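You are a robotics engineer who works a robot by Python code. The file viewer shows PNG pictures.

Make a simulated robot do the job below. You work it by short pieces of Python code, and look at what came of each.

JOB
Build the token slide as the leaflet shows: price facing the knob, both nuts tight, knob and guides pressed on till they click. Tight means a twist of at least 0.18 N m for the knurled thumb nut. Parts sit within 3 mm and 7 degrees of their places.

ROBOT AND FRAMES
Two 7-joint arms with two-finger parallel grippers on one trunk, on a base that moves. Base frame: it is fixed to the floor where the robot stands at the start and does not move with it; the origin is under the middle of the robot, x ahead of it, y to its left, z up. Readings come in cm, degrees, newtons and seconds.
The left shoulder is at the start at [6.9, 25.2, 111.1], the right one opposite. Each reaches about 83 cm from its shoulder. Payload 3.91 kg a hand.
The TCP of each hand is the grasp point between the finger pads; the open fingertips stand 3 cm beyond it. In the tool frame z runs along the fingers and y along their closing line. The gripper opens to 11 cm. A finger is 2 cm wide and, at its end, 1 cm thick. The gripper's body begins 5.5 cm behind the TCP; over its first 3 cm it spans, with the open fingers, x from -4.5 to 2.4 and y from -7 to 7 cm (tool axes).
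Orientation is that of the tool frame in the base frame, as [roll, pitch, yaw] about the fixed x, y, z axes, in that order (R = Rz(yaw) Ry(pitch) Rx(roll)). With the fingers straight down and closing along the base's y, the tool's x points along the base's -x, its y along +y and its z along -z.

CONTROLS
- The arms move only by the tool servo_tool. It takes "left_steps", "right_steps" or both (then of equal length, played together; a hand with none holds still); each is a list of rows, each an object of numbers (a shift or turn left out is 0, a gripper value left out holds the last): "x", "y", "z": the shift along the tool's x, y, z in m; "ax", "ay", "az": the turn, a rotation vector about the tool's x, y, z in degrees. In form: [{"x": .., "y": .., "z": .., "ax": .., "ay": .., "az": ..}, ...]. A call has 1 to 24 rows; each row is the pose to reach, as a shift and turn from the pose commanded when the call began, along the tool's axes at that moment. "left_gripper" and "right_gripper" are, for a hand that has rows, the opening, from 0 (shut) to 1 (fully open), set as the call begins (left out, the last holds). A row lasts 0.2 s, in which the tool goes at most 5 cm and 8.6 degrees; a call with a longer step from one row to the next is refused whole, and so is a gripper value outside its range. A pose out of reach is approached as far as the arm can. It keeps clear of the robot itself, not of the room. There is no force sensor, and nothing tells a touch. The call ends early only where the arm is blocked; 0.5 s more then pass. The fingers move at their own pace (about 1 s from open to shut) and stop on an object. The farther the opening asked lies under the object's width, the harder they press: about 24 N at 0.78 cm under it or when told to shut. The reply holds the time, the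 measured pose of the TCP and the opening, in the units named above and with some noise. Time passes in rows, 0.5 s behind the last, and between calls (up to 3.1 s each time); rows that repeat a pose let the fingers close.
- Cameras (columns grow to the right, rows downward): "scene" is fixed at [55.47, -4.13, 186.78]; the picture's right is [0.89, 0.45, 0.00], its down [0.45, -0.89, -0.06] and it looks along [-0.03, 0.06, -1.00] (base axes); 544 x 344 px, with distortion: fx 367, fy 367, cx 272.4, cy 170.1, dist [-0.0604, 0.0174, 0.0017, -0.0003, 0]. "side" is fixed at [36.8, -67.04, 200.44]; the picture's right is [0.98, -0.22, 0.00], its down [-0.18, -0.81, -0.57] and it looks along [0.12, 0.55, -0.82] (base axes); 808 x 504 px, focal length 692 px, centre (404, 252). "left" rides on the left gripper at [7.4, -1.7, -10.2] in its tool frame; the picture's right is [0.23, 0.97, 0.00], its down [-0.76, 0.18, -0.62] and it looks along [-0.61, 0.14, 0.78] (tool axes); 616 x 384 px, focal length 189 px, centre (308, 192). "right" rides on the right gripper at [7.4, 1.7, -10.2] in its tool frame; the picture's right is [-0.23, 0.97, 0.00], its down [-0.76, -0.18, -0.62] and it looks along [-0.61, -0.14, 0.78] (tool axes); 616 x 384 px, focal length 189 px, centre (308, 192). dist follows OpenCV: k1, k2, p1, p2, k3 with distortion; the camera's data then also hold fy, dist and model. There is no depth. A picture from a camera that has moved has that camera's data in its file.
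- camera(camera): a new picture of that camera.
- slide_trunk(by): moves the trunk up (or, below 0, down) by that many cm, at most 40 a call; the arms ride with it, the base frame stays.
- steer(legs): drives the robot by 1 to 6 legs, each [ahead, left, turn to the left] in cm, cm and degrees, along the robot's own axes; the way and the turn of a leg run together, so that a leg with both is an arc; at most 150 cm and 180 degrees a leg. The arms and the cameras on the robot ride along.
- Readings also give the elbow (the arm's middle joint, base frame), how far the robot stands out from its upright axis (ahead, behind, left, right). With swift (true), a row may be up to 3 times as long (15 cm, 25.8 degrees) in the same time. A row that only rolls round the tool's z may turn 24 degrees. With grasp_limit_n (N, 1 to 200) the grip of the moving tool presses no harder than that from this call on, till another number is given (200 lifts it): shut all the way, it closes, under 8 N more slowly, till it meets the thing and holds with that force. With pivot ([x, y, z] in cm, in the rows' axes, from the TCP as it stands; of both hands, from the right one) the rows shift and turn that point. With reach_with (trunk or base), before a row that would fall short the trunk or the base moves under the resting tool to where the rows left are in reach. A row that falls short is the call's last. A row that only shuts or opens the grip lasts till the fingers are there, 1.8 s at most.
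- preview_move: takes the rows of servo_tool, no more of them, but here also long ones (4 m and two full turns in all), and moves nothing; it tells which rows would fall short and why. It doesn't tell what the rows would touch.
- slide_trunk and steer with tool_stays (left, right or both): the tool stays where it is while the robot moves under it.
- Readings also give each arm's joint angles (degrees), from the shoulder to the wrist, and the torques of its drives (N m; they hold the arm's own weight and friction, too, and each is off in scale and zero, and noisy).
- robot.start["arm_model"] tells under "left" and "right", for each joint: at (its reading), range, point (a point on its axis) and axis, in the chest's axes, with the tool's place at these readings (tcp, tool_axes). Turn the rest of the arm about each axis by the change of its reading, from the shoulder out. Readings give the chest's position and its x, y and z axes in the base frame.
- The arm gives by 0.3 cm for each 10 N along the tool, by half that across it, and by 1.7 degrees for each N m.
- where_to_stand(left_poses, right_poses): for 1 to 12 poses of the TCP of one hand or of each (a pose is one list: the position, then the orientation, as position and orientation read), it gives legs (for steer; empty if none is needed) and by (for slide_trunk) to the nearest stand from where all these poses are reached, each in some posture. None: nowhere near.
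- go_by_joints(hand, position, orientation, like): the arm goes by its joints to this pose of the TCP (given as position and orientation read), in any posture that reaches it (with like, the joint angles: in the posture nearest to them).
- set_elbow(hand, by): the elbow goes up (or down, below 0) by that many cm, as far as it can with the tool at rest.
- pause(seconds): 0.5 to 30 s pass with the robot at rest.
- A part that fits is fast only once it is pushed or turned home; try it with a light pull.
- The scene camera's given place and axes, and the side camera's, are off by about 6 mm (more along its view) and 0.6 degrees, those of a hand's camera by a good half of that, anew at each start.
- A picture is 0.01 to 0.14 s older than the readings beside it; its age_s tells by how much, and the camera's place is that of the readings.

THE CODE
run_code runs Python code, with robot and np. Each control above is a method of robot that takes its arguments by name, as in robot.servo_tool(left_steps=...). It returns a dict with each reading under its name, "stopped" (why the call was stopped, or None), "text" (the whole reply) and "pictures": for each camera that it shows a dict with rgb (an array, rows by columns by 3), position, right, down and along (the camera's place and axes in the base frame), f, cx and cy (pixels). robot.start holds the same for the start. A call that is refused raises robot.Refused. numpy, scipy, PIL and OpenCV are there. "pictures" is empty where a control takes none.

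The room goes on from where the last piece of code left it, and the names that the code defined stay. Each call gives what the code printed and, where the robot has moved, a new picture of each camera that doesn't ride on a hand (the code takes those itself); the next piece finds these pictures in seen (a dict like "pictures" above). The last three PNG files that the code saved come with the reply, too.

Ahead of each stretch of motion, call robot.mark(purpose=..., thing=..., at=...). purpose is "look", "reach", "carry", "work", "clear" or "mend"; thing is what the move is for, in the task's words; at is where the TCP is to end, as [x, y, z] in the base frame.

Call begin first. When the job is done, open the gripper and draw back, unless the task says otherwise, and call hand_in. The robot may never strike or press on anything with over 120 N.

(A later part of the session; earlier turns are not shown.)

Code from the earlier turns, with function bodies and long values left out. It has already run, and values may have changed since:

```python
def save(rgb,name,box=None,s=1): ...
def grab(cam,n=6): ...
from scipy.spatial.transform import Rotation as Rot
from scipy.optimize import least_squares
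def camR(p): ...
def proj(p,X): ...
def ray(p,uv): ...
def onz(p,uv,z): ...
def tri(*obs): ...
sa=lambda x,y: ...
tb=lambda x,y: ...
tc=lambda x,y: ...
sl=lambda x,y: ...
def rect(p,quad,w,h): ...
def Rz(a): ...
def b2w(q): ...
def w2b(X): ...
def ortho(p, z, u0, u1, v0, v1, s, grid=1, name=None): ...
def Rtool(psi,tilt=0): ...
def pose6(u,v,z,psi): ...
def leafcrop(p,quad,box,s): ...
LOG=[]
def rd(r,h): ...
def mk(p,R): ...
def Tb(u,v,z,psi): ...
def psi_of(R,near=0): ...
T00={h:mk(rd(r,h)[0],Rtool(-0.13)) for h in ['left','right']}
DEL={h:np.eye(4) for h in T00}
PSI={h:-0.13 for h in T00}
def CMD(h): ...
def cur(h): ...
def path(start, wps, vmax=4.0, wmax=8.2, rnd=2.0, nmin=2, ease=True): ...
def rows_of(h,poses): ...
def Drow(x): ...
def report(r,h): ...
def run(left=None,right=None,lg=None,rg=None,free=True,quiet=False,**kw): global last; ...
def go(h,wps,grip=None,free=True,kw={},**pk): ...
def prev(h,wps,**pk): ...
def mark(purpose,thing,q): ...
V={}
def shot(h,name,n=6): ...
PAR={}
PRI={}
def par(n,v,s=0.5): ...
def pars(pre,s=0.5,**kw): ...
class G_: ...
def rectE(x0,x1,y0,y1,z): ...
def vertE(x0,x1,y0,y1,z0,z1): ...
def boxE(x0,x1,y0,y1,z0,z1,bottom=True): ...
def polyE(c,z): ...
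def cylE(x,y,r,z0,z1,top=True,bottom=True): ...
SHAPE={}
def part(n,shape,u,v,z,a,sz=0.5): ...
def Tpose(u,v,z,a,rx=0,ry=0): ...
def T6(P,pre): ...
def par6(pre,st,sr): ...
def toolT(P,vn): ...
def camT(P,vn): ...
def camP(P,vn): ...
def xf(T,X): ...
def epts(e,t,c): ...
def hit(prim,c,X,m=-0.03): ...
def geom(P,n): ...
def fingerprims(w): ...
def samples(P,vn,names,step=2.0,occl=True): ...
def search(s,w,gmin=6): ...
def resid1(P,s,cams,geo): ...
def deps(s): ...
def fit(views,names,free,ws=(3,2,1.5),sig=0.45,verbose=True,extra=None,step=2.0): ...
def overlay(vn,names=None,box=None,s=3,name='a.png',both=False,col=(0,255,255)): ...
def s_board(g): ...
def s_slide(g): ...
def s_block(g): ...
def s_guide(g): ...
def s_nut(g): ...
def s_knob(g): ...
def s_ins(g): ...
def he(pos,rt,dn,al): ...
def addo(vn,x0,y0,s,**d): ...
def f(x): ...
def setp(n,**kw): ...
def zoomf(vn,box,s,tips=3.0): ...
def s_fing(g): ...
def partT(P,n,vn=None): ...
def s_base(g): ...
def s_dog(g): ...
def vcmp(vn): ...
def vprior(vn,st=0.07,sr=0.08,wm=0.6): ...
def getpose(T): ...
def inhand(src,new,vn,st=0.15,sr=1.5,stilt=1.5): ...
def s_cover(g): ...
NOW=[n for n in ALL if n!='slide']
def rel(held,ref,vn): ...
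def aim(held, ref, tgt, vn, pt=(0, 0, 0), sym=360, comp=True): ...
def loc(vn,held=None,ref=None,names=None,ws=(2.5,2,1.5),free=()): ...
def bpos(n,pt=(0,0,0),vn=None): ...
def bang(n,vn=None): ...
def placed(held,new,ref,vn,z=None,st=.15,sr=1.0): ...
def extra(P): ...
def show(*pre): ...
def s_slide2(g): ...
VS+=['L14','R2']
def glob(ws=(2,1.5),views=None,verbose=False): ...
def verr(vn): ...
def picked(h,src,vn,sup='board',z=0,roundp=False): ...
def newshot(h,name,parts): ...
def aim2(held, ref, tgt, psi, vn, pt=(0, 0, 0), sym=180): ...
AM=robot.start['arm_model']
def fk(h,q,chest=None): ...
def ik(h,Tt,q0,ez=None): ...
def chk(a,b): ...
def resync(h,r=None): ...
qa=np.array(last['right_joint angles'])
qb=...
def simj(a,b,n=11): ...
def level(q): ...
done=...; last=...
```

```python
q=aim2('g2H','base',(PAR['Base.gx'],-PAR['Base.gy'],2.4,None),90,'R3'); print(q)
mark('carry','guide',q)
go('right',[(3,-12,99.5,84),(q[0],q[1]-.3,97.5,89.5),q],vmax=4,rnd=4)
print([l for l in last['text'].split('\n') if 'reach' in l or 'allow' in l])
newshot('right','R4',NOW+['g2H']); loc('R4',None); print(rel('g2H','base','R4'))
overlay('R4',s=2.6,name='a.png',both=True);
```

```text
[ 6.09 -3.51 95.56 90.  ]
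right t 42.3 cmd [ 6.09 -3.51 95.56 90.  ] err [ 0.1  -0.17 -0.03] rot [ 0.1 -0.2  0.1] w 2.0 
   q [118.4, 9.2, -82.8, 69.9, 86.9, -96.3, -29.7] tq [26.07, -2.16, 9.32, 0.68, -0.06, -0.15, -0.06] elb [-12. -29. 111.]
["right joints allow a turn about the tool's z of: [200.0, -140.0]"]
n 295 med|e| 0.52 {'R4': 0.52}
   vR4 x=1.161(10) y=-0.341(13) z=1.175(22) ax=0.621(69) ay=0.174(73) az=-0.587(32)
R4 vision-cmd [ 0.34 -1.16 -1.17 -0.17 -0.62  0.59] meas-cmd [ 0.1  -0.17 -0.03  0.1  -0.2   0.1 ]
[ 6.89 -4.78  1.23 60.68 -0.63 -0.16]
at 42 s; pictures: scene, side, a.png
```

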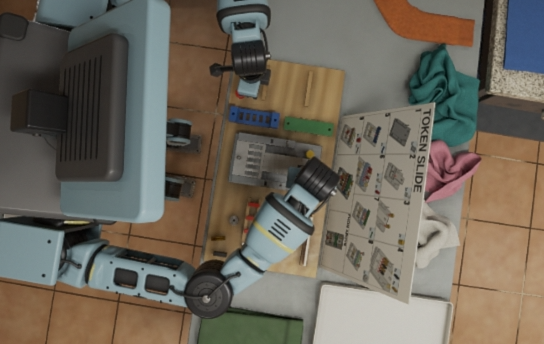

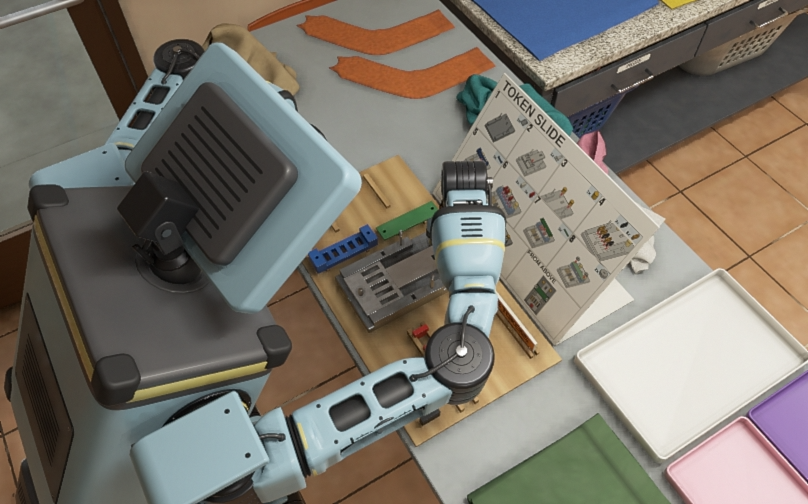

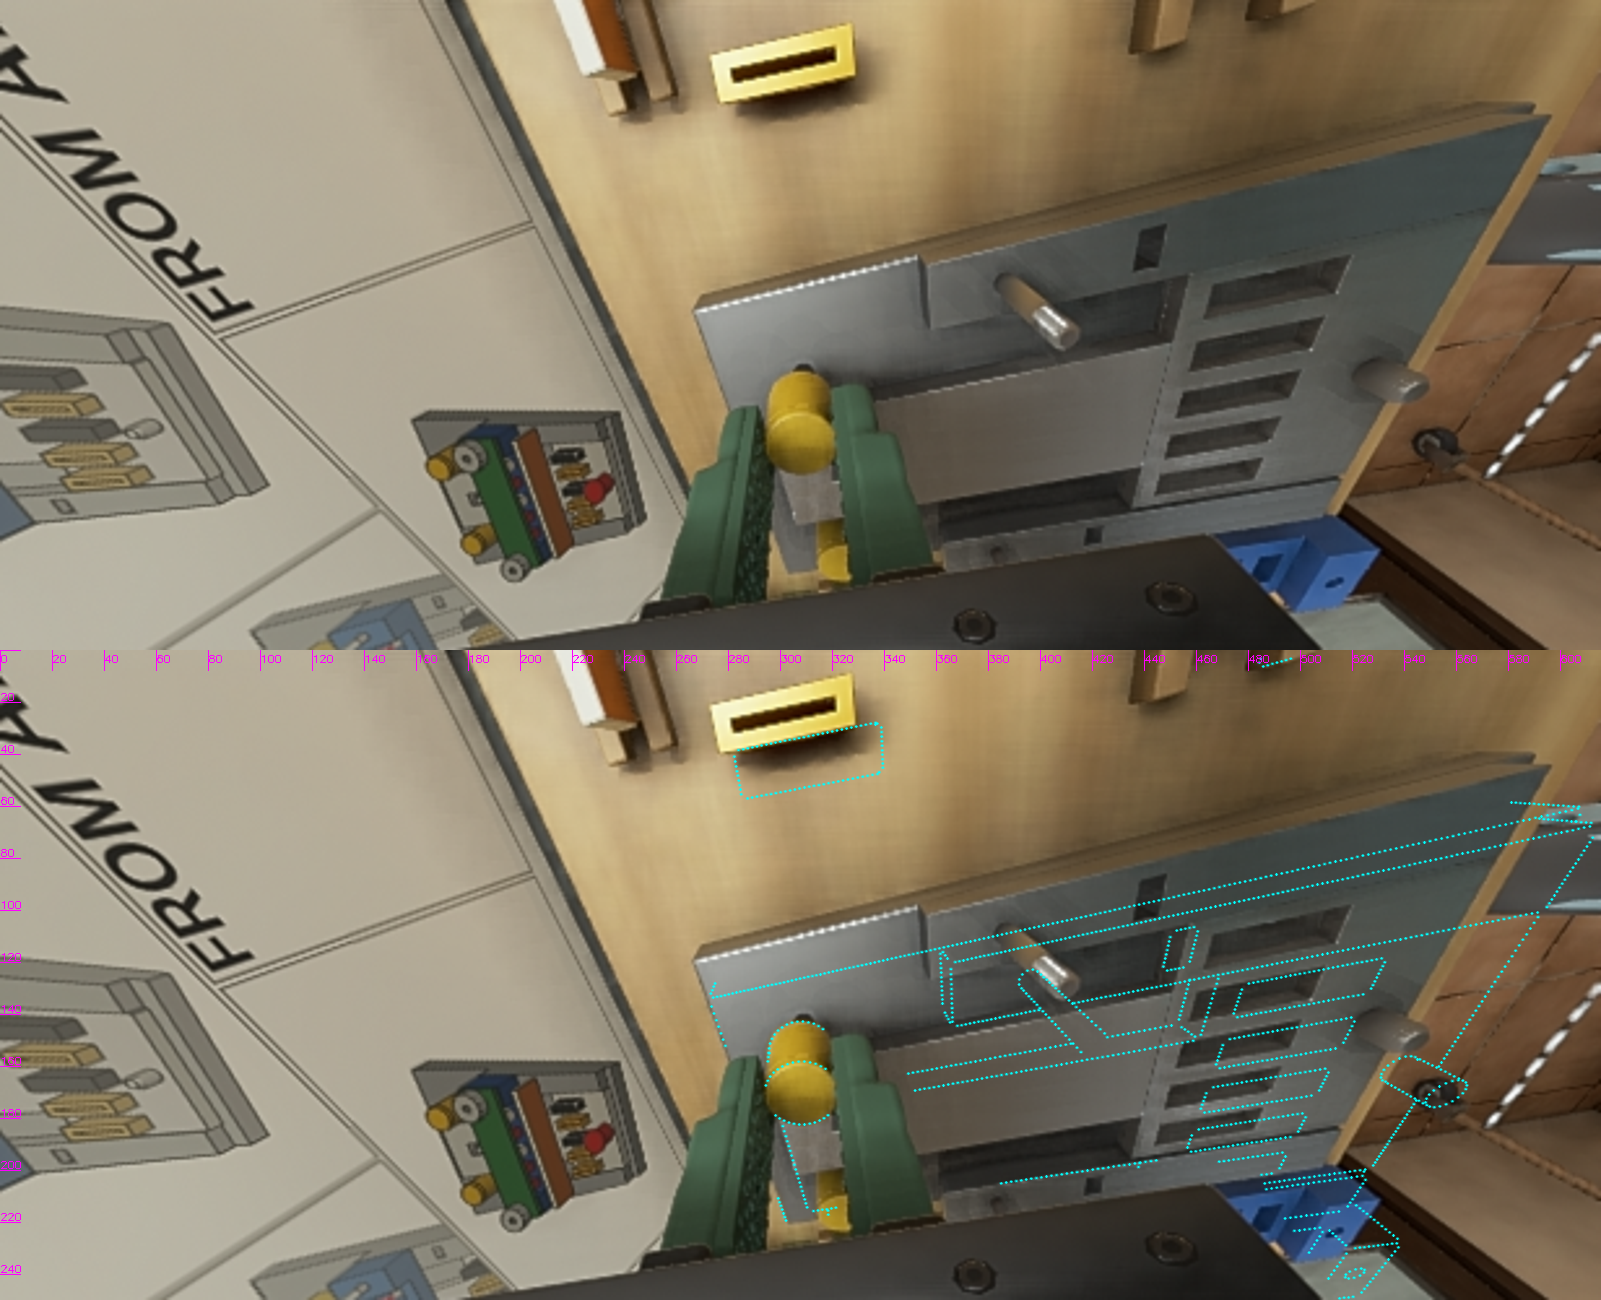

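```python
def newshot(h,name,parts):
    p=shot(h,name); p['parts']=list(parts)+(['fA','fB'] if p['w']>4 else [])
    for a in ['x','y','z','ax','ay','az']: PAR.pop('v'+name+'.'+a,None)
    vprior(name,wm=.8); return p
_run=run
def run(*a,**k):
    r=_run(*a,**k); bad=[l for l in r['text'].split('\n') if 'out of reach' in l or 'short' in l or 'block' in l]
    if bad or r['stopped']: print('!!!',bad,r['stopped']); raise RuntimeError('call fell short')
    return r
newshot('right','R4',NOW+['g2H']); loc('R4',None)
VS+=['R3','R4','L15']; SS=glob(); show('base','slideP','g2H','k1H','heright','g1P'); vcmp('R4'); print(rel('g2H','base','R4'))
overlay('R4',box=(200,0,616,240),s=3.8,name='a.png');
```

```text
n 1296 med|e| 0.17 {'R4': 0.17}
   vR4 x=0.170(7) y=-0.043(6) z=-0.007(13) ax=0.163(42) ay=-0.060(38) az=-0.042(19)
R4 vision-cmd [ 0.04 -0.17  0.01  0.06 -0.16  0.04] meas-cmd [ 0.1  -0.17 -0.03  0.1  -0.2   0.1 ]
base {'u': -0.406, 'v': 0.048, 'z': 88.792, 'a': -0.045}
slideP {'u': 4.994, 'v': -0.043, 'z': 1.178, 'a': -0.103}
g2H {'u': -0.049, 'v': -0.006, 'z': -4.379}
k1H {'u': 0.042, 'v': -0.004, 'z': -4.008, 'a': 90.058}
heright {'x': -0.006, 'y': -0.041, 'z': 0.372, 'ax': -0.127, 'ay': 0.046, 'az': 0.081}
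g1P {'u': 6.512, 'v': 3.643, 'z': 0.073}
R4 vision-cmd [ 0.04 -0.16  0.01  0.05 -0.2   0.02] meas-cmd [ 0.1  -0.17 -0.03  0.1  -0.2   0.1 ]
[ 6.56 -3.76  2.4  60.11 -0.15 -0.14]
at 42 s; pictures: a.png
```

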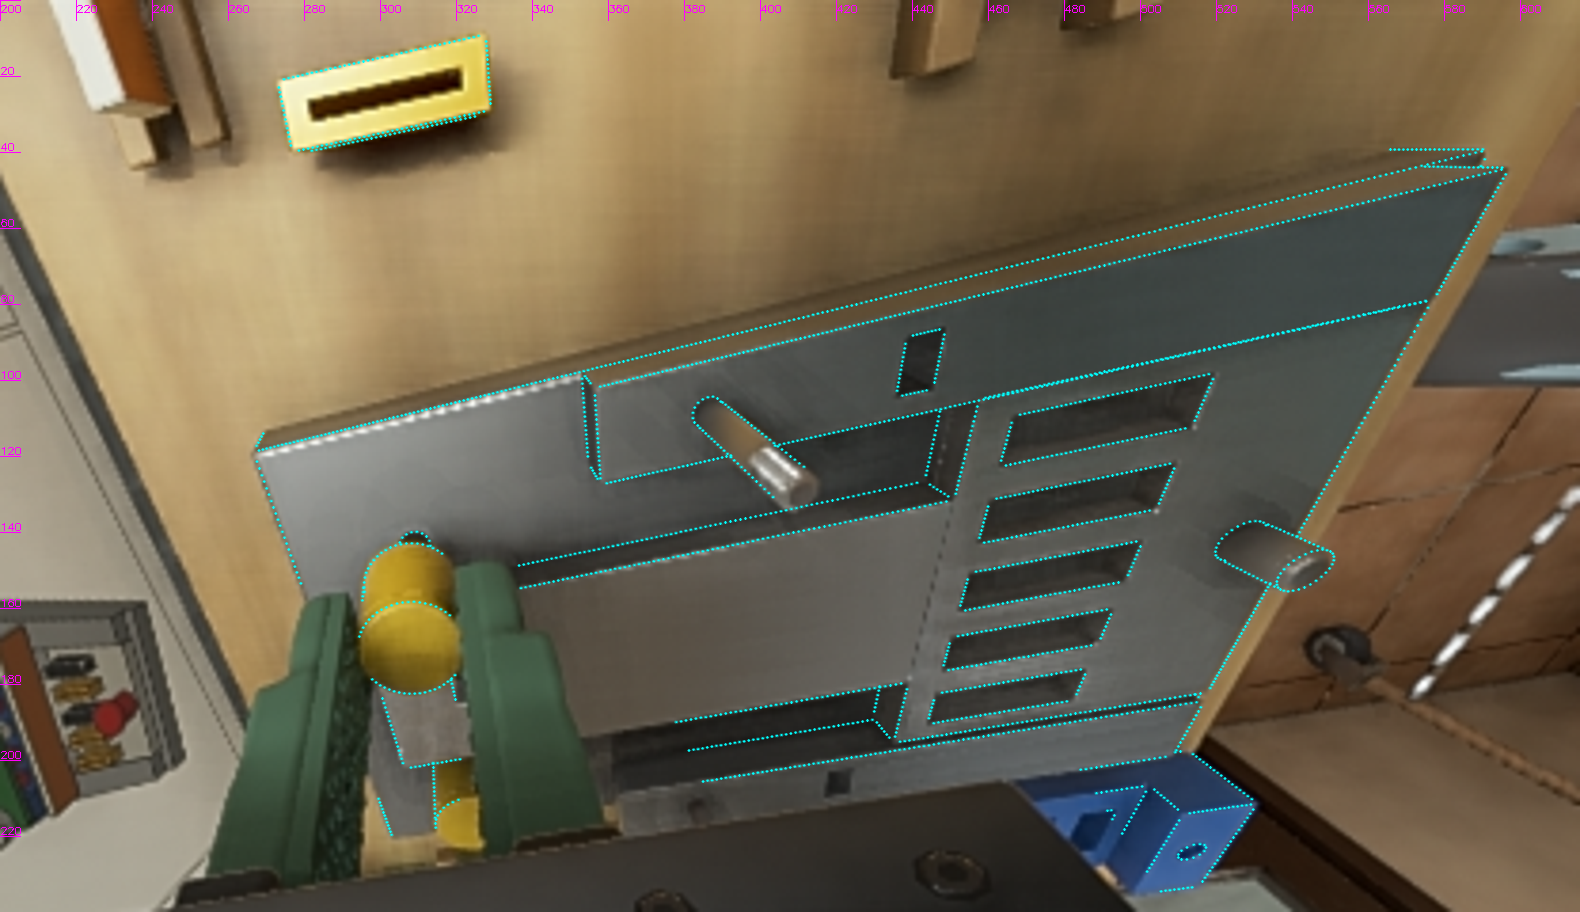

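```python
q=aim('g2H','base',(PAR['Base.gx'],-PAR['Base.gy'],0,None),'R4'); q[1]-=.03; print(q)
mark('work','guide',q)
go('right',[(q[0],q[1],q[2]+2.1,q[3]),(q[0],q[1],q[2]+1.2,q[3])],vmax=.5,rnd=.1,free=False)
newshot('right','R5',NOW+['g2H']); loc('R5',None); e=rel('g2H','base','R5'); print(e)
if e[2]<1.35 and abs(verr('R5')[2])<.15:
    go('right',[(q[0],q[1],q[2]-.1,q[3]),(q[0],q[1],q[2]-.62,q[3])],vmax=.45,rnd=.1,free=False)
    newshot('right','R6',NOW+['g2H']); loc('R6',None); e=rel('g2H','base','R6'); print(e)
    if e[2]<.2:
        go('right',[(q[0],q[1],q[2]+.32,q[3])],vmax=.5,free=False)
        newshot('right','R7',NOW+['g2H']); loc('R7',None); e=rel('g2H','base','R7'); print(e)
save(np.hstack([overlay(n,box=(270,120,345,200),s=7,name=None) for n in ('R5','R6','R7') if n in V]),'a.png')
```

```text
[ 6.03 -3.39 93.16 90.  ]
right t 43.4 cmd [ 6.03 -3.39 94.36 90.  ] err [ 0.01 -0.18  0.05] rot [-0.1 -0.3  0.1] w 2.0 
   q [117.3, 9.0, -83.2, 70.0, 86.1, -95.6, -29.4] tq [25.69, -3.75, 8.92, 1.26, 0.35, 0.2, -0.06] elb [-11. -29. 111.]
n 1289 med|e| 0.15 {'R5': 0.15}
   vR5 x=0.125(6) y=-0.016(5) z=-0.079(12) ax=0.225(40) ay=0.078(34) az=0.041(18)
R5 vision-cmd [ 0.02 -0.12  0.08 -0.08 -0.22 -0.04] meas-cmd [ 0.01 -0.18  0.05 -0.1  -0.3   0.1 ]
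[ 6.48 -3.61  1.27 60.05 -0.23 -0.04]
right t 44.7 cmd [ 6.03 -3.39 92.54 90.  ] err [ 0.14 -0.17  0.78] rot [-0.  -0.4 -0.1] w 2.0 
   q [116.1, 9.0, -83.5, 70.0, 85.1, -94.6, -29.4] tq [16.91, -6.1, 5.07, 1.46, 0.72, 0.95, -0.02] elb [-12. -29. 110.]
n 1275 med|e| 0.18 {'R6': 0.18}
   vR6 x=0.160(5) y=-0.017(5) z=-0.759(12) ax=0.340(46) ay=0.033(38) az=0.142(19)
R6 vision-cmd [ 0.02 -0.16  0.76 -0.03 -0.34 -0.14] meas-cmd [ 0.14 -0.17  0.78 -0.   -0.4  -0.1 ]
[ 6.49 -3.64  0.13 59.95 -0.31 -0.14]
right t 45.7 cmd [ 6.03 -3.39 93.48 90.  ] err [ 0.16 -0.17 -0.18] rot [-0.  -0.2  0. ] w 2.0 
   q [117.0, 9.2, -84.7, 70.2, 86.3, -94.0, -29.3] tq [29.25, -5.05, 10.93, 1.56, 0.52, 0.41, 0.04] elb [-12. -29. 110.]
n 1271 med|e| 0.18 {'R7': 0.18}
   vR7 x=0.153(5) y=-0.037(5) z=0.194(12) ax=0.207(45) ay=0.031(38) az=0.089(18)
R7 vision-cmd [ 0.04 -0.15 -0.19 -0.03 -0.21 -0.09] meas-cmd [ 0.16 -0.17 -0.18 -0.   -0.2   0.  ]
[ 6.5  -3.63  0.11 60.   -0.19 -0.08]
at 46 s; pictures: scene, side, a.png
```

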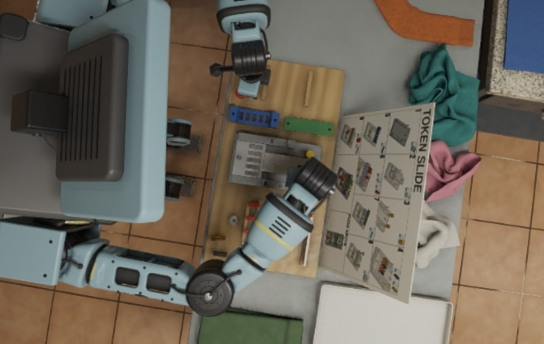

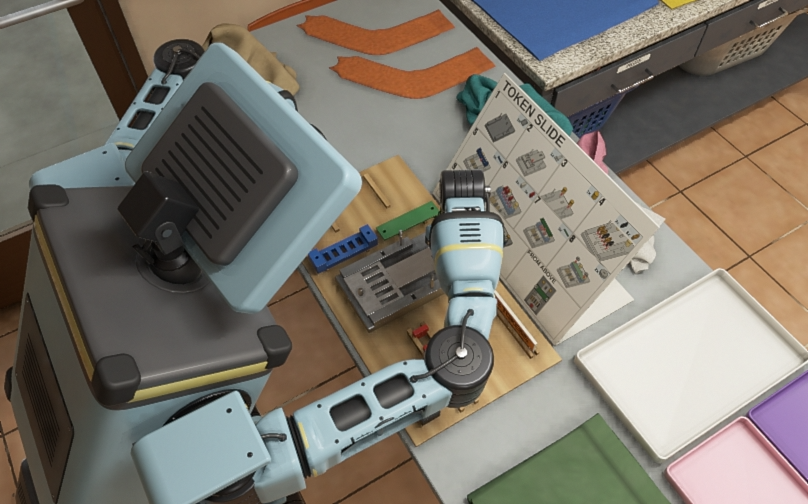

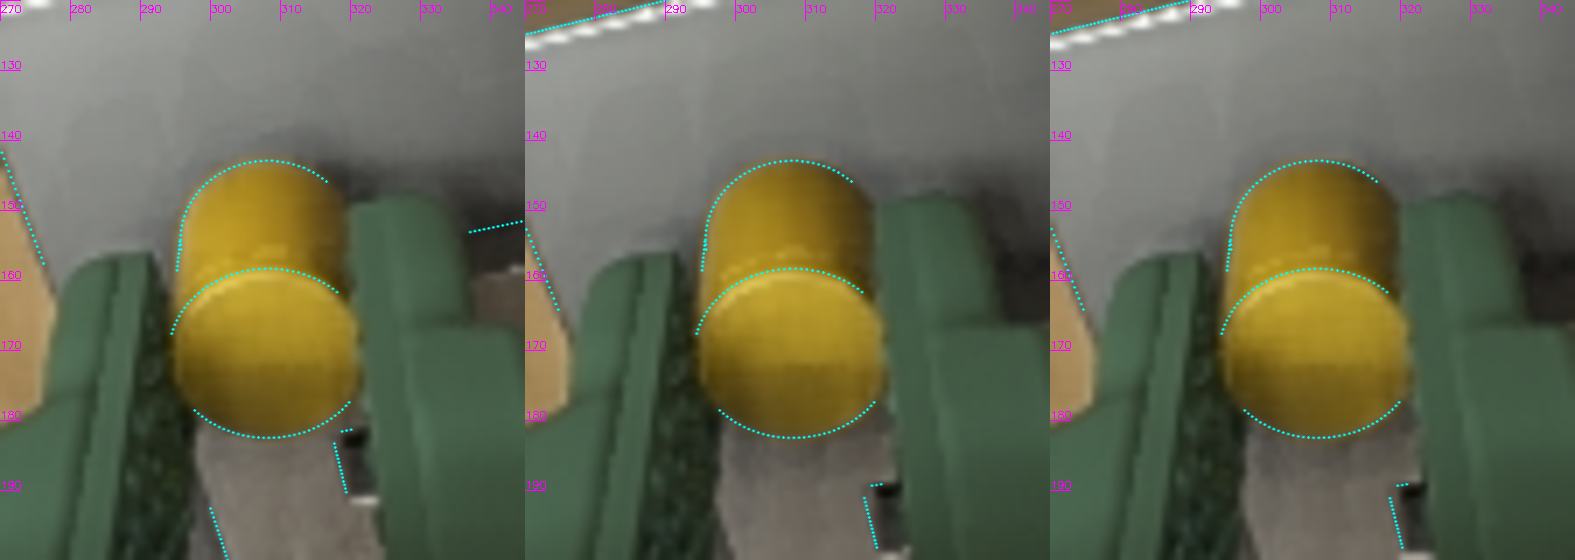

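```python
placed('g2H','g2P','base','R7',z=0.07); setp('g2P',u=PAR['Base.gx'],v=-PAR['Base.gy']); PRI['g2P.a']=(PAR['g2P.a'],1e-3)
def s_plate(g): # origin: top centre; long along y
    E=rectE(-g.t,g.t,-g.l,g.l,0)+vertE(-g.t,g.t,-g.l,g.l,-g.h,0)+[('L',(-g.t,-g.l+1.6,-g.h),(-g.t,g.l-1.6,-g.h))]
    return E,[('B',-g.t,g.t,-g.l,g.l,-g.h,0)]
SHAPE['Plate']=s_plate; pars('Plate',t=.3,l=6.65,h=2.2)
for a,b in [((1058,678),(709,1022)),((1245,915),(668,1325))]:
    X,e=tri((camP(PAR,'S0'),np.array(sa(*a))),(camP(PAR,'T0'),np.array(tb(*b)))); print(w2b(X),e)
part('plate','Plate',8.5,-19,90.6,0)
for n in V:
    V[n]['parts'].append('plate')
NOW.append('plate')
a=overlay('S0',box=(470,275,560,370),s=8,name=None,names=['plate']); b=overlay('R1',box=(310,175,400,230),s=8,name=None,names=['plate']); c=overlay('R4',box=(200,0,290,40),s=8,name=None,names=['plate'])
save(np.hstack([a,np.vstack([b,c])]),'a.png')
```

```text
[  9.37 -12.09  89.84] [array([-0.5,  0. ]), array([0.3, 0.3])]
[  9.26 -25.18  90.54] [array([ 0.6, -0. ]), array([-0.3, -0.3])]
at 46 s; pictures: a.png
```

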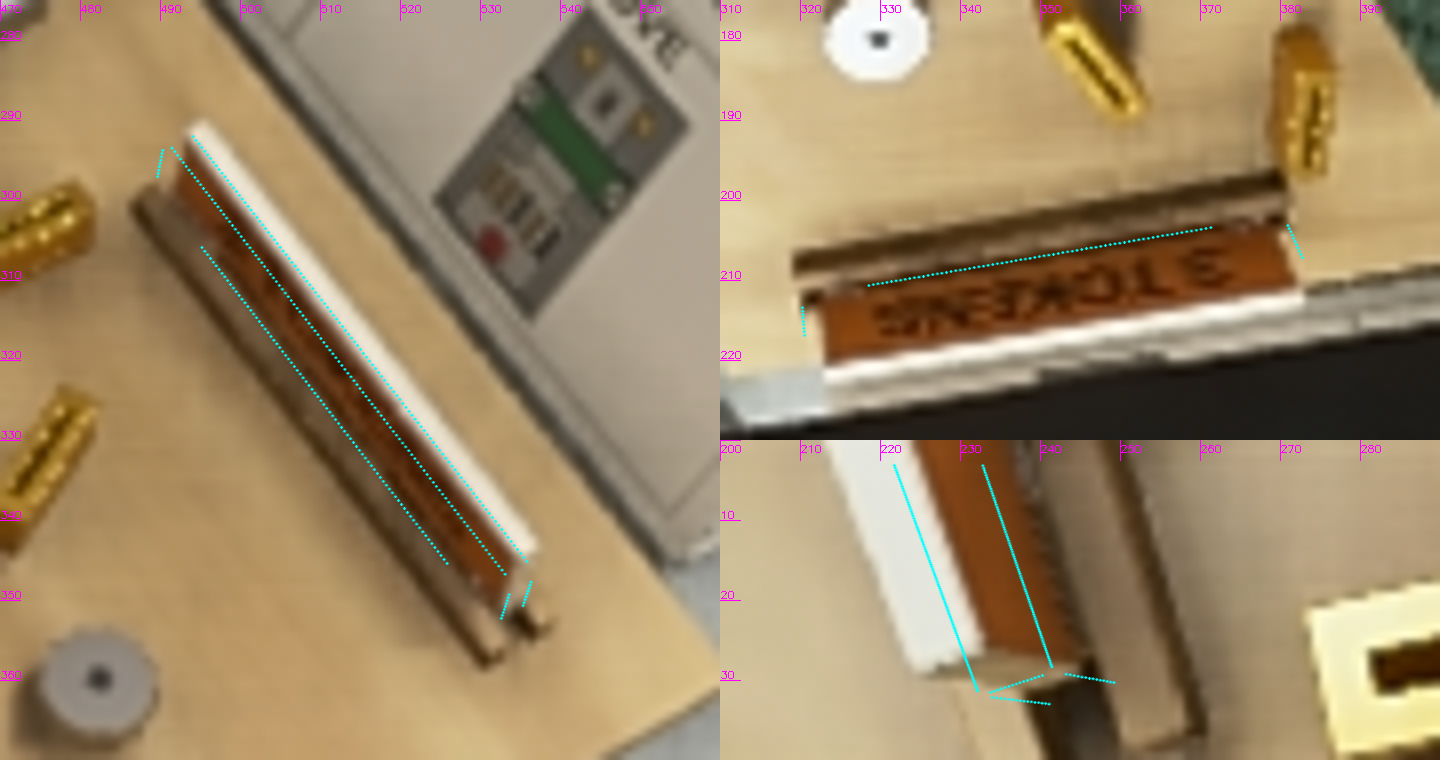

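```python
setp('plate',u=8.95,v=-18.9,z=90.7); setp('Plate',l=6.45,t=.26,h=2.3)
fit(['S0','T0','T1','R1','R4','R5','L5'],['plate'],['plate','Plate'],ws=(3,2,1.5))
a=overlay('S0',box=(470,275,560,370),s=8,name=None,names=['plate']); b=overlay('R1',box=(310,175,400,230),s=8,name=None,names=['plate']); c=overlay('R4',box=(200,0,290,40),s=8,name=None,names=['plate'])
save(np.hstack([a,np.vstack([b,c])]),'a.png')
print(w2b(onz(camP(PAR,'R4'),(259.5,37),87.6)),w2b(onz(camP(PAR,'R4'),(251,38.5),87.6)),bpos('b1'),bang('b1'))
```

```text
n 402 med|e| 0.14 {'S0': 0.18, 'T0': 0.19, 'T1': 0.18, 'R1': 0.23, 'R4': 0.09, 'R5': 0.05, 'L5': 0.31}
   Plate t=0.290(4) l=6.315(29) h=2.036(51)
   plate u=8.908(23) v=-18.879(28) z=90.732(69) a=0.217(117)
[  7.88 -11.94  87.6 ] [  8.52 -12.    87.6 ] [  4.73 -11.8   86.93] -3.9093743341390965
at 46 s; pictures: a.png
```

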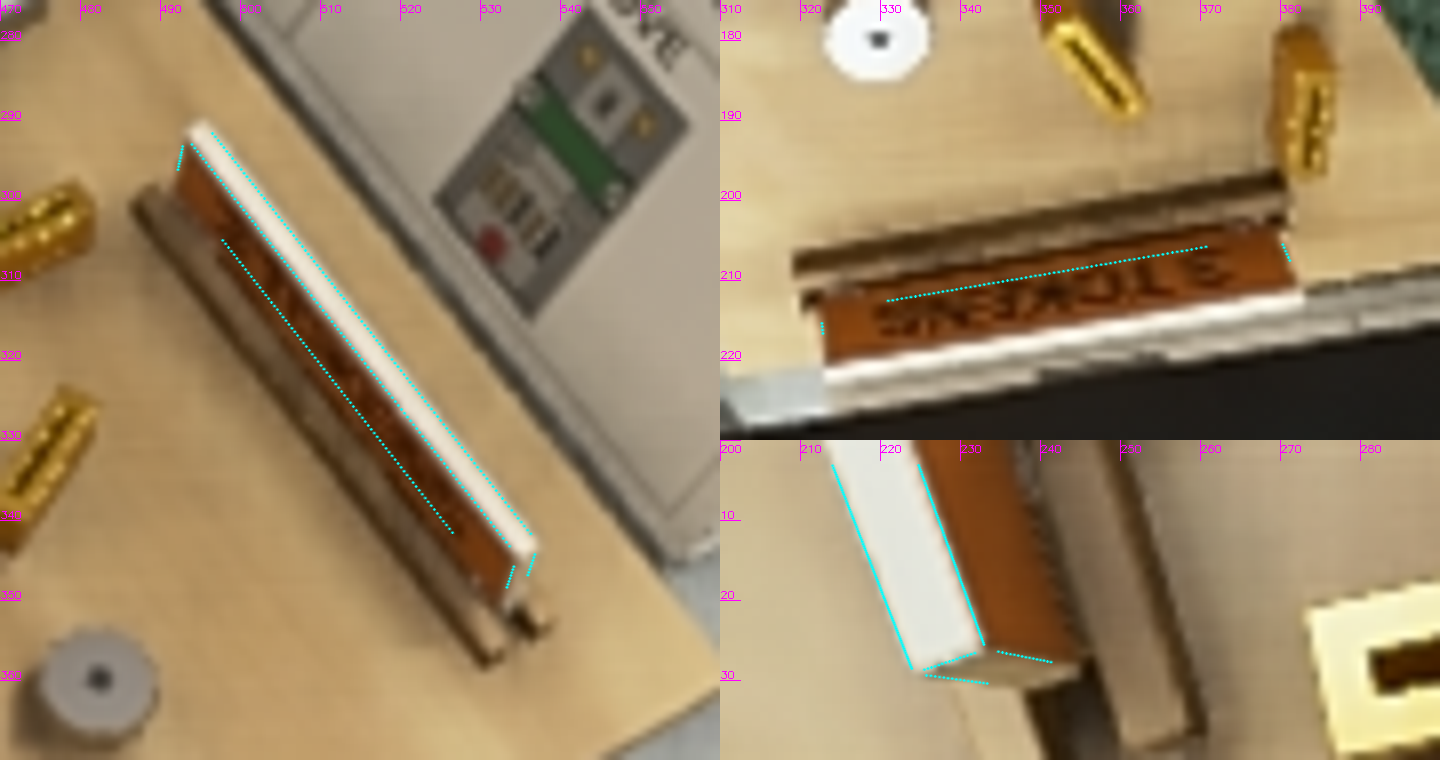

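```python
PD=0.75
def pocket(k,z): return (PAR['Slide.px'],k*PAR['Slide.pp'],z,0)
q=aim2('k1H','slideP',pocket(0,.45),-90,'L15'); q[:3]+=[.1,.06,.08]; print(q)
b=bpos('b1'); ab=bang('b1')+90; cl=cur('left'); cr=cur('right')
mark('carry','black insert',q)
pr=[cr]+path(cr,[(cr[0],cr[1],96,cr[3]),(b[0],b[1]+1.5,96,ab),(b[0]-.04,b[1]+.12,94.3,ab)],vmax=2.5,rnd=2)
pl=[cl]+path(cl,[(cl[0],cl[1],95,cl[3]-5),(-9,8,96.5,-60),(q[0],q[1]+.3,96,q[3]+1),q],vmax=3.2,rnd=2); print(len(pl),len(pr))
r=run(left=pl,right=pr,rg=4.2)
newshot('left','L16',NOW+['k1H']); newshot('right','R8',NOW); loc('L16',None); loc('R8',None); print(rel('k1H','slideP','L16'),pocket(0,0))
save(np.vstack([overlay('L16',s=2.6,name=None),overlay('R8',s=2.6,name=None)]),'a.png'); overlay('L16',box=(240,90,380,220),s=6,name='b.png',both='h');
```

```text
[ -8.27   0.14  94.51 -90.21]
14 7
left t 49.1 cmd [ -8.27   0.14  94.51 -90.21] err [-0.12 -0.12 -0.23] rot [-0.2   0.1   0.21] w 3.46 
   q [120.0, 16.7, -87.9, 105.2, 91.7, -91.8, -1.3] tq [16.63, 1.12, 8.98, -0.55, 0.15, 0.02, 0.09] elb [-12.  31. 112.]
right t 49.1 cmd [  4.69 -11.68  94.3   86.09] err [-0.03  0.07  0.01] rot [-0.01 -0.2   0.31] w 4.19 
   q [117.0, 23.1, -83.9, 83.6, 87.7, -95.1, -26.2] tq [26.33, -0.85, 9.83, 1.07, -0.09, -0.22, -0.03] elb [-13. -37. 111.]
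n 1669 med|e| 0.24 {'L16': 0.24}
   vL16 x=-0.129(5) y=-0.087(5) z=0.246(8) ax=0.058(40) ay=-0.213(43) az=-0.229(19)
L16 vision-cmd [-0.09 -0.13 -0.25 -0.21  0.06  0.23] meas-cmd [-0.12 -0.12 -0.23 -0.2   0.1   0.21]
n 976 med|e| 0.21 {'R8': 0.21}
   vR8 x=-0.045(9) y=0.084(8) z=0.027(12) ax=0.139(50) ay=0.058(54) az=-0.126(27)
R8 vision-cmd [-0.08  0.05 -0.03 -0.07 -0.14  0.13] meas-cmd [-0.03  0.07  0.01 -0.01 -0.2   0.31]
[-12.96  -0.08   0.28   0.23  -0.21   0.06] (-12.964604542277838, 0.0, 0, 0)
at 49 s; pictures: scene, side, a.png, b.png
```

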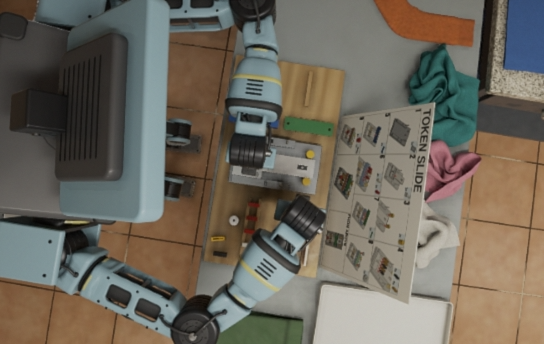

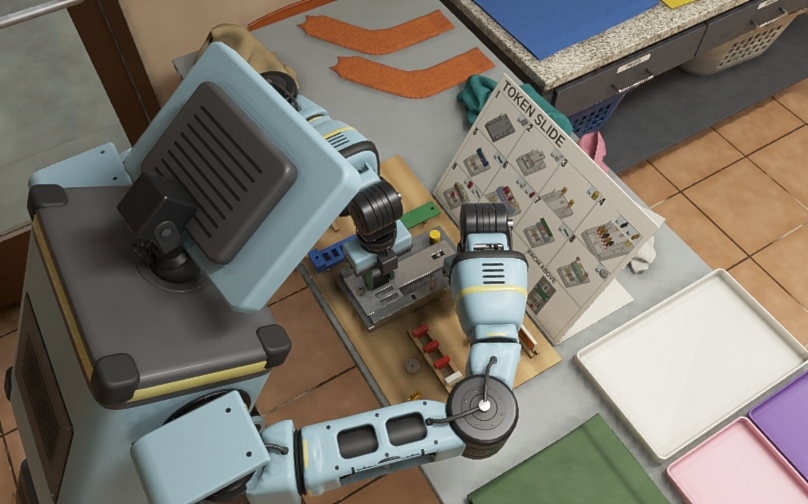

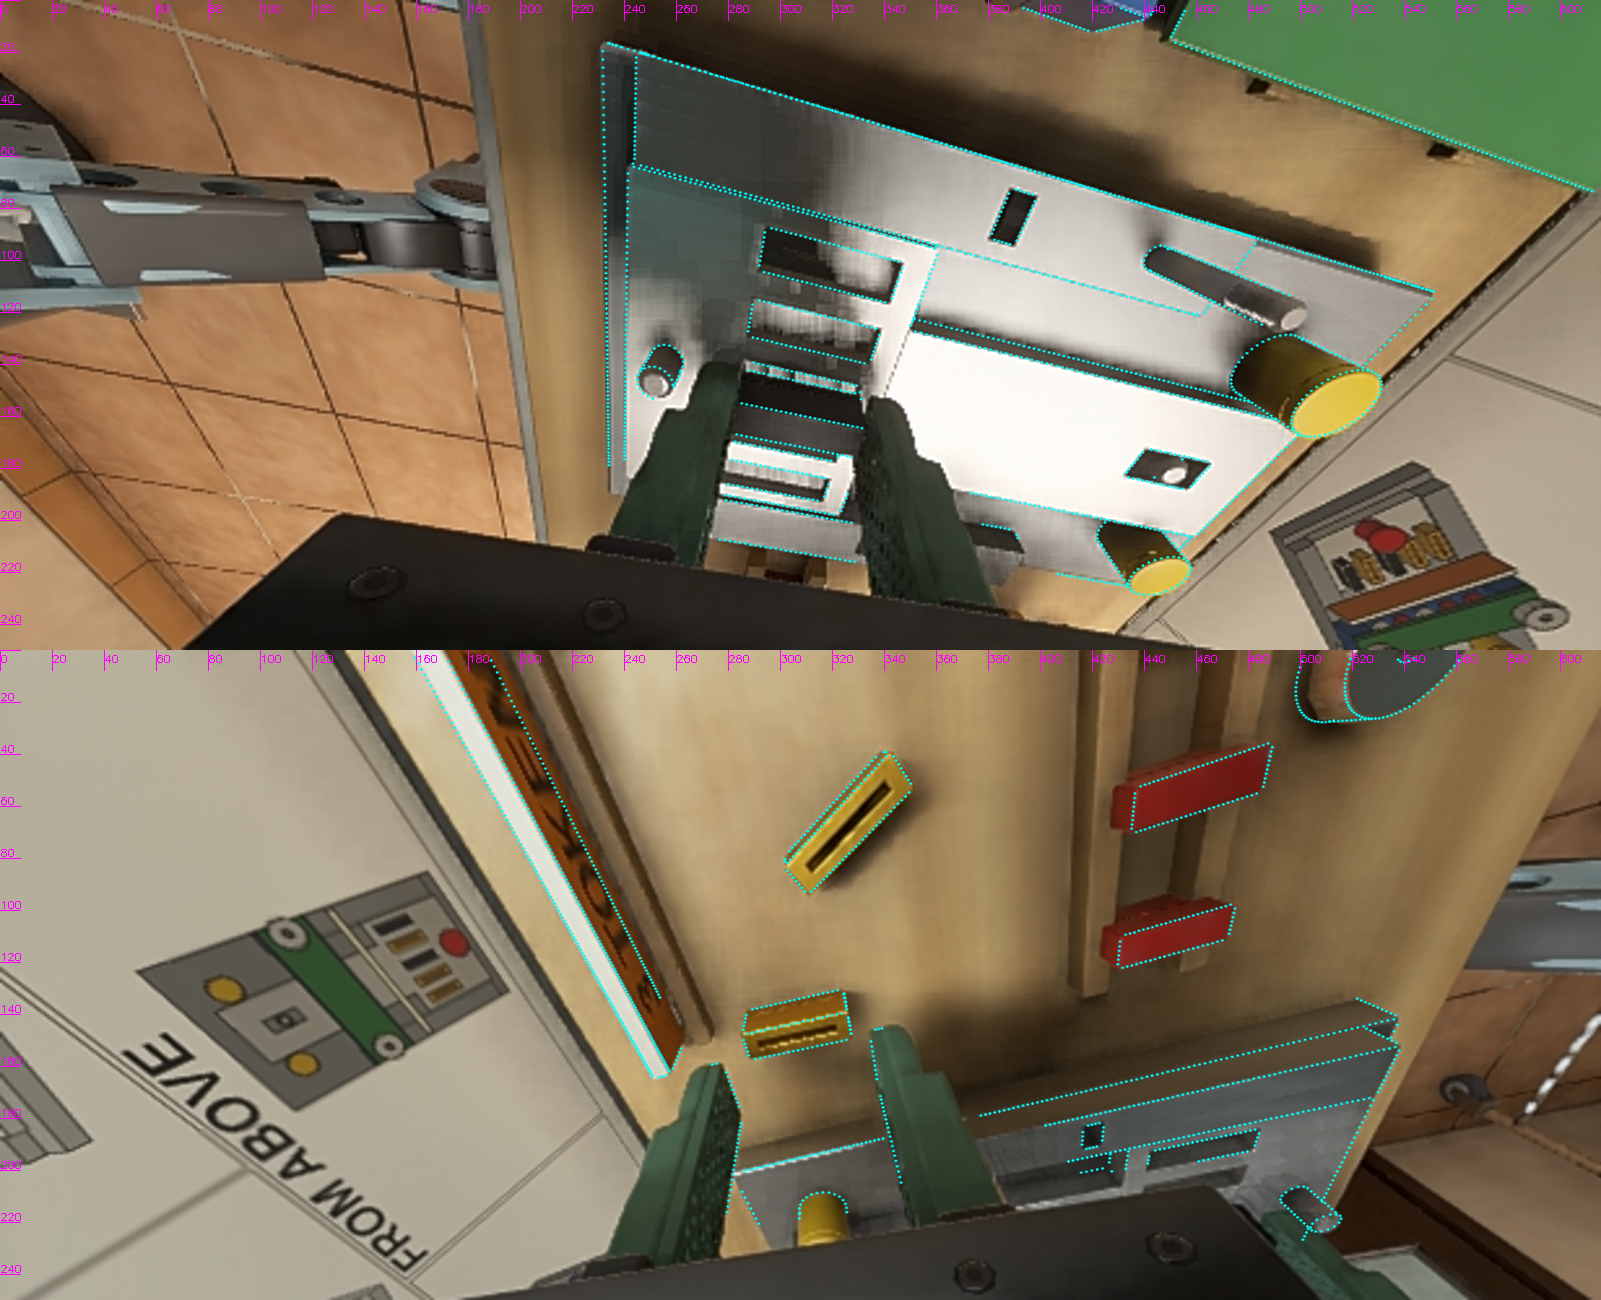

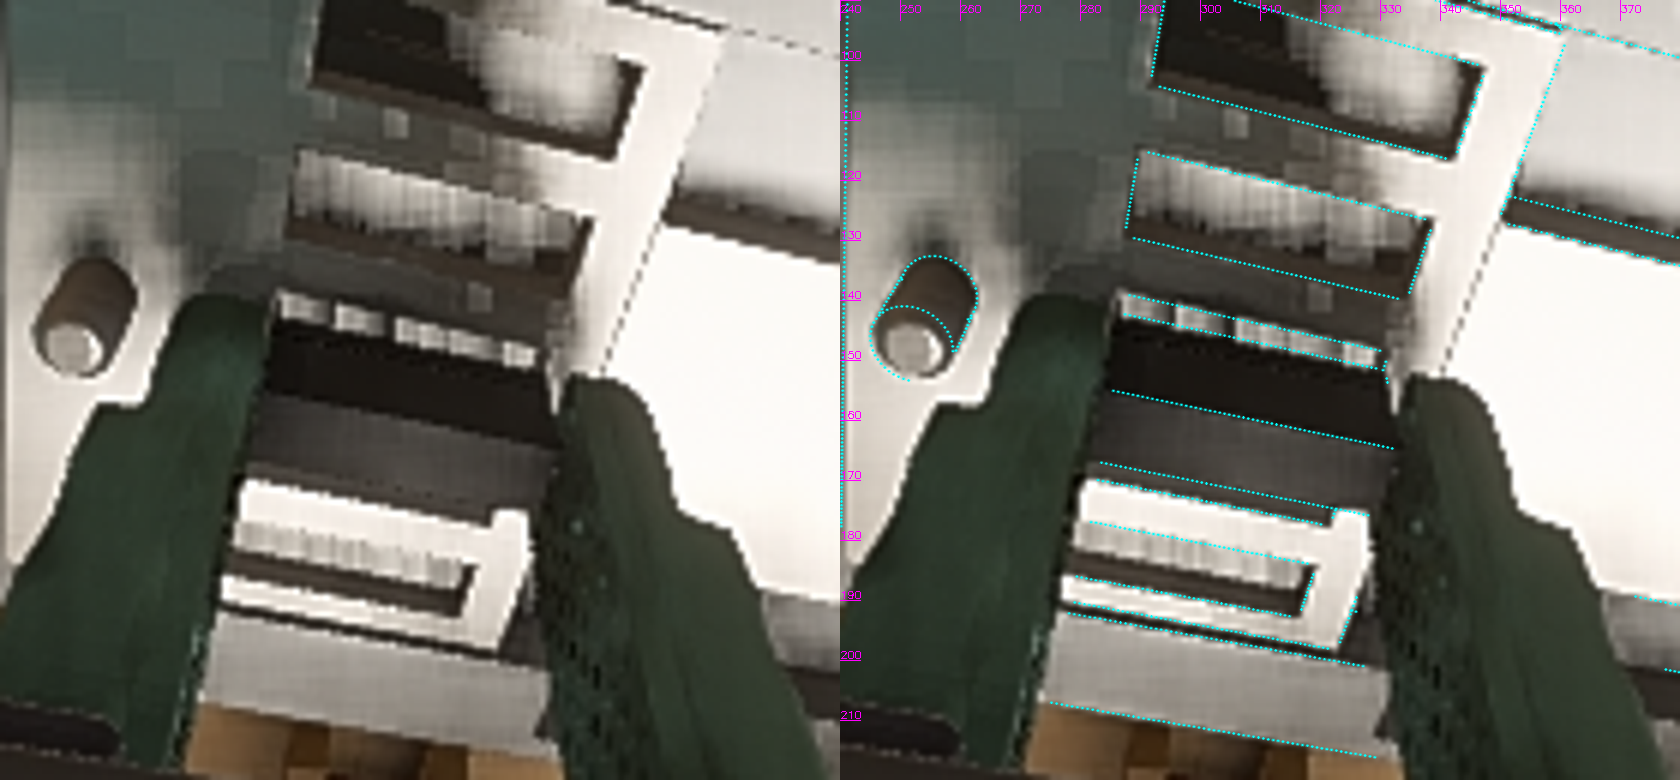

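```python
def locq(vn,held=None,free=()):
    fit([vn],[n for n in V[vn]['parts'] if n not in('fA','fB')],['v'+vn]+([held] if held else [])+list(free),ws=(2.5,2,1.5),verbose=False); print(vn,'verr',verr(vn))
q=aim('k1H','slideP',pocket(0,0),'L16',sym=180); print(q)
mark('carry','black insert',q-[0,0,PD,0])
go('left',[(q[0],q[1],q[2]+.2,q[3]),(q[0],q[1],q[2]-.35,q[3])],vmax=.25,rnd=.03,free=False)
newshot('left','L17',NOW+['k1H']); locq('L17'); e=rel('k1H','slideP','L17'); print(e)
if e[2]<-.2:
    go('left',[(q[0],q[1],q[2]-PD-.08,q[3])],vmax=.3,free=False)
    newshot('left','L18',NOW+['k1H']); locq('L18'); e=rel('k1H','slideP','L18'); print(e)
save(np.hstack([overlay(n,box=(255,110,360,205),s=7,name=None) for n in ('L17','L18') if n in V]),'a.png')
```

```text
[ -8.28   0.22  94.22 -90.43]
left t 50.2 cmd [ -8.28   0.22  93.87 -90.43] err [ 0.   -0.05 -0.04] rot [-0.4   0.   -0.07] w 3.46 
   q [119.5, 16.9, -88.2, 105.2, 91.3, -91.5, -1.9] tq [15.89, 1.5, 8.93, -1.18, 0.02, -0.02, 0.03] elb [-12.  31. 112.]
L17 verr [-0.06 -0.13 -0.07 -0.03]
[-12.94  -0.01  -0.17  -0.26  -0.31   0.05]
at 50 s; pictures: scene, side, a.png
```

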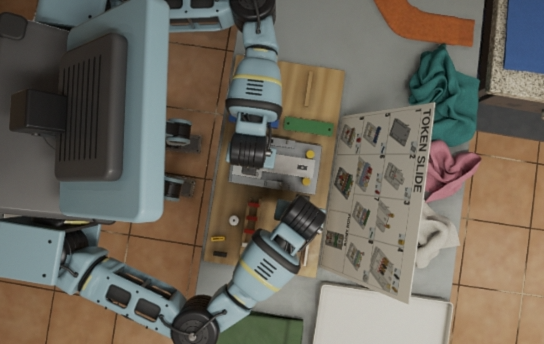

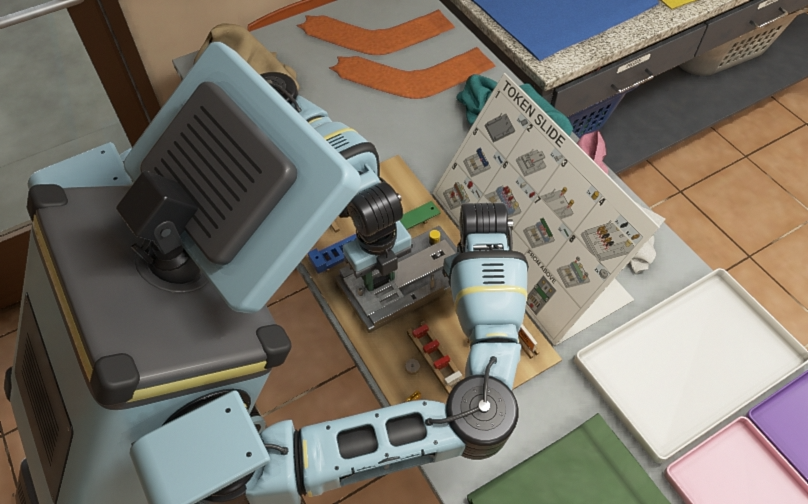

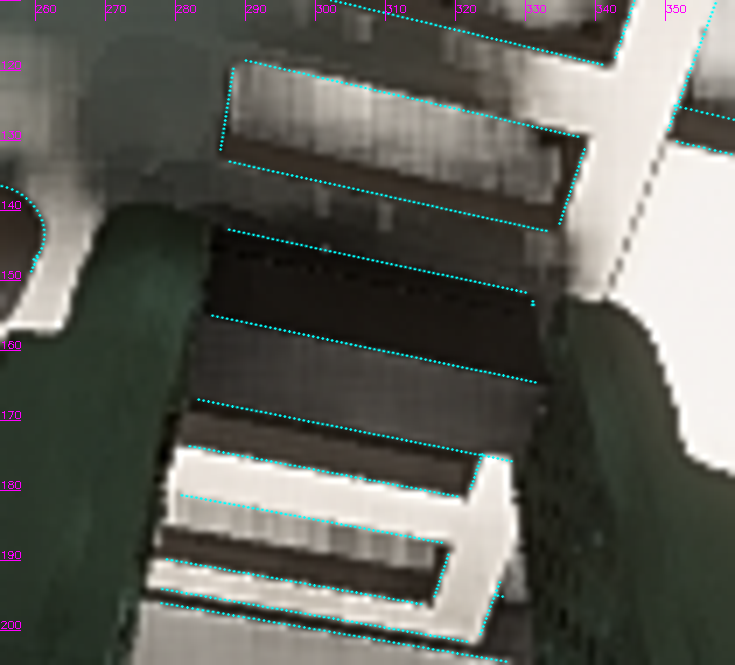

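```python
c=cur('left')
go('left',[(c[0]-.01,c[1],c[2]-.68,c[3]+.1)],vmax=.35,free=False)
newshot('left','L18',NOW+['k1H']); locq('L18'); e=rel('k1H','slideP','L18'); print(e)
overlay('L18',box=(255,110,360,205),s=7,name='a.png',both='h');
```

```text
left t 51.1 cmd [ -8.29   0.22  93.19 -90.33] err [-0.06 -0.22  0.13] rot [-0.2  -0.2  -0.16] w 3.46 
   q [119.0, 16.9, -88.5, 105.4, 90.5, -91.1, -1.8] tq [14.77, 0.88, 7.35, -1.04, 0.16, 0.01, 0.01] elb [-12.  31. 111.]
L18 verr [-0.07 -0.14  0.13 -0.07]
[-12.94  -0.02  -0.66  -0.2   -0.28  -0.19]
at 51 s; pictures: scene, side, a.png
```

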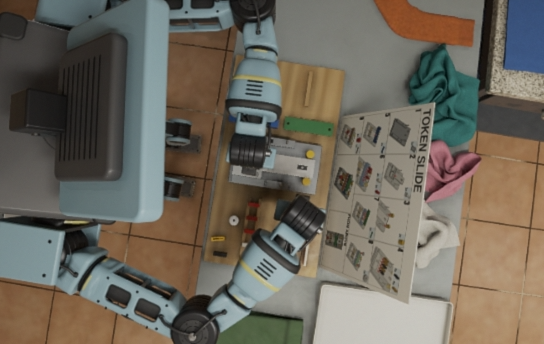

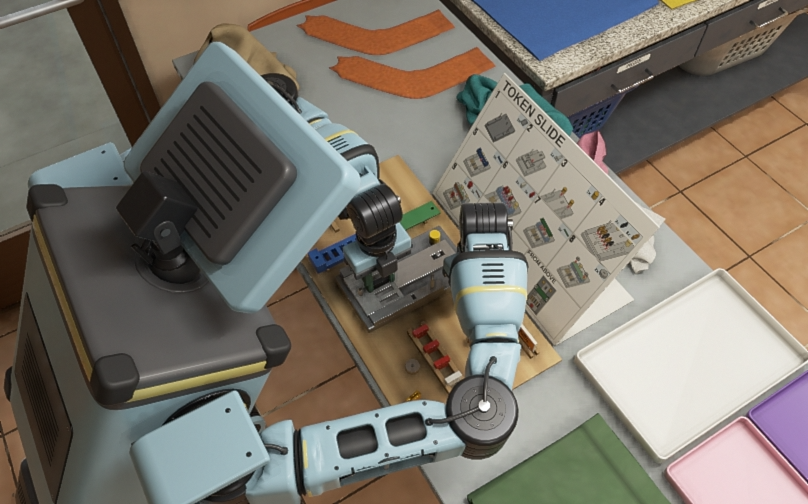

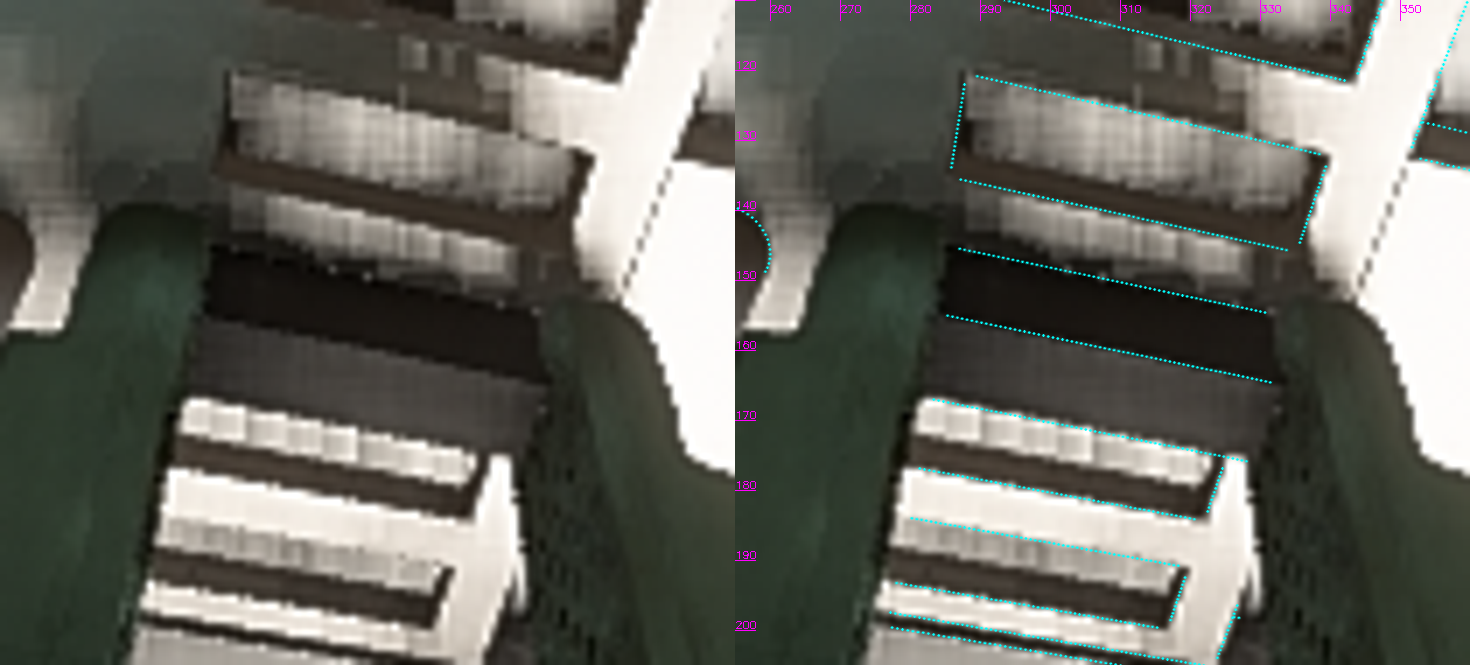

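```python
PD=0.68
placed('k1H','k1P','slideP','L18',z=-PD)
cl=cur('left'); b=bpos('b1'); qr=np.r_[b[0],b[1],b[2]+1.05+2.98,bang('b1')+90]-verr('R8')*[.8,.8,.5,.5]
mark('reach','brass insert',qr)
pl=[cl]+path(cl,[(cl[0],cl[1],96.3,cl[3]),(-9.5,10,98,-50),(-10.08,21,97.5,0)],vmax=3.2,rnd=2)
pr=path(cur('right'),[(qr[0],qr[1],93.4,qr[3]),qr],vmax=.6,rnd=.3); print(len(pl),len(pr))
r=run(left=pl,right=pr,lg=4.3)
r=run(right=[cur('right')],rg=0)
picked('right','b1','R9')
overlay('R9',box=(200,60,420,230),s=4,name='a.png',both='h');
```

```text
14 7
left t 54.4 cmd [-10.08  21.    97.5    0.  ] err [-0.05 -0.02 -0.07] rot [-0.1 -0.3 -0. ] w 4.3 
   q [125.8, 53.7, -87.5, 124.6, 97.7, -94.1, 71.5] tq [12.89, -0.48, 8.28, -1.54, 0.25, -0.05, 0.11] elb [-23.  49. 114.]
right t 54.4 cmd [  4.79 -11.84  90.98  86.03] err [-0.02  0.01  0.  ] rot [ 0.09 -0.21  0.27] w 4.19 
   q [114.4, 23.3, -84.8, 83.4, 85.3, -92.8, -26.7] tq [25.74, -1.99, 9.6, 0.93, -0.1, -0.25, -0.04] elb [-13. -37. 109.]
right t 55.1 cmd [  4.79 -11.84  90.98  86.03] err [-0.02  0.01  0.  ] rot [ 0.09 -0.11  0.07] w 3.54 
   q [114.3, 23.3, -84.8, 83.4, 85.2, -92.8, -26.4] tq [25.81, -1.31, 9.62, 1.31, -0.07, -0.2, -0.02] elb [-13. -37. 109.]
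n 1016 med|e| 0.21 {'R9': 0.21}
   vR9 x=0.040(7) y=-0.041(6) z=0.020(11) ax=0.085(51) ay=0.105(43) az=0.123(22)
   b1H u=0.106(17) v=-0.065(65) z=-4.023(22) a=-90.402(615)
R9 vision-cmd [ 0.04 -0.04 -0.02 -0.11 -0.08 -0.12] meas-cmd [-0.02  0.01  0.    0.09 -0.11  0.07]
rel [  7.56 -11.87   0.    -4.52  -0.1   -0.09]
at 55 s; pictures: scene, side, a.png
```

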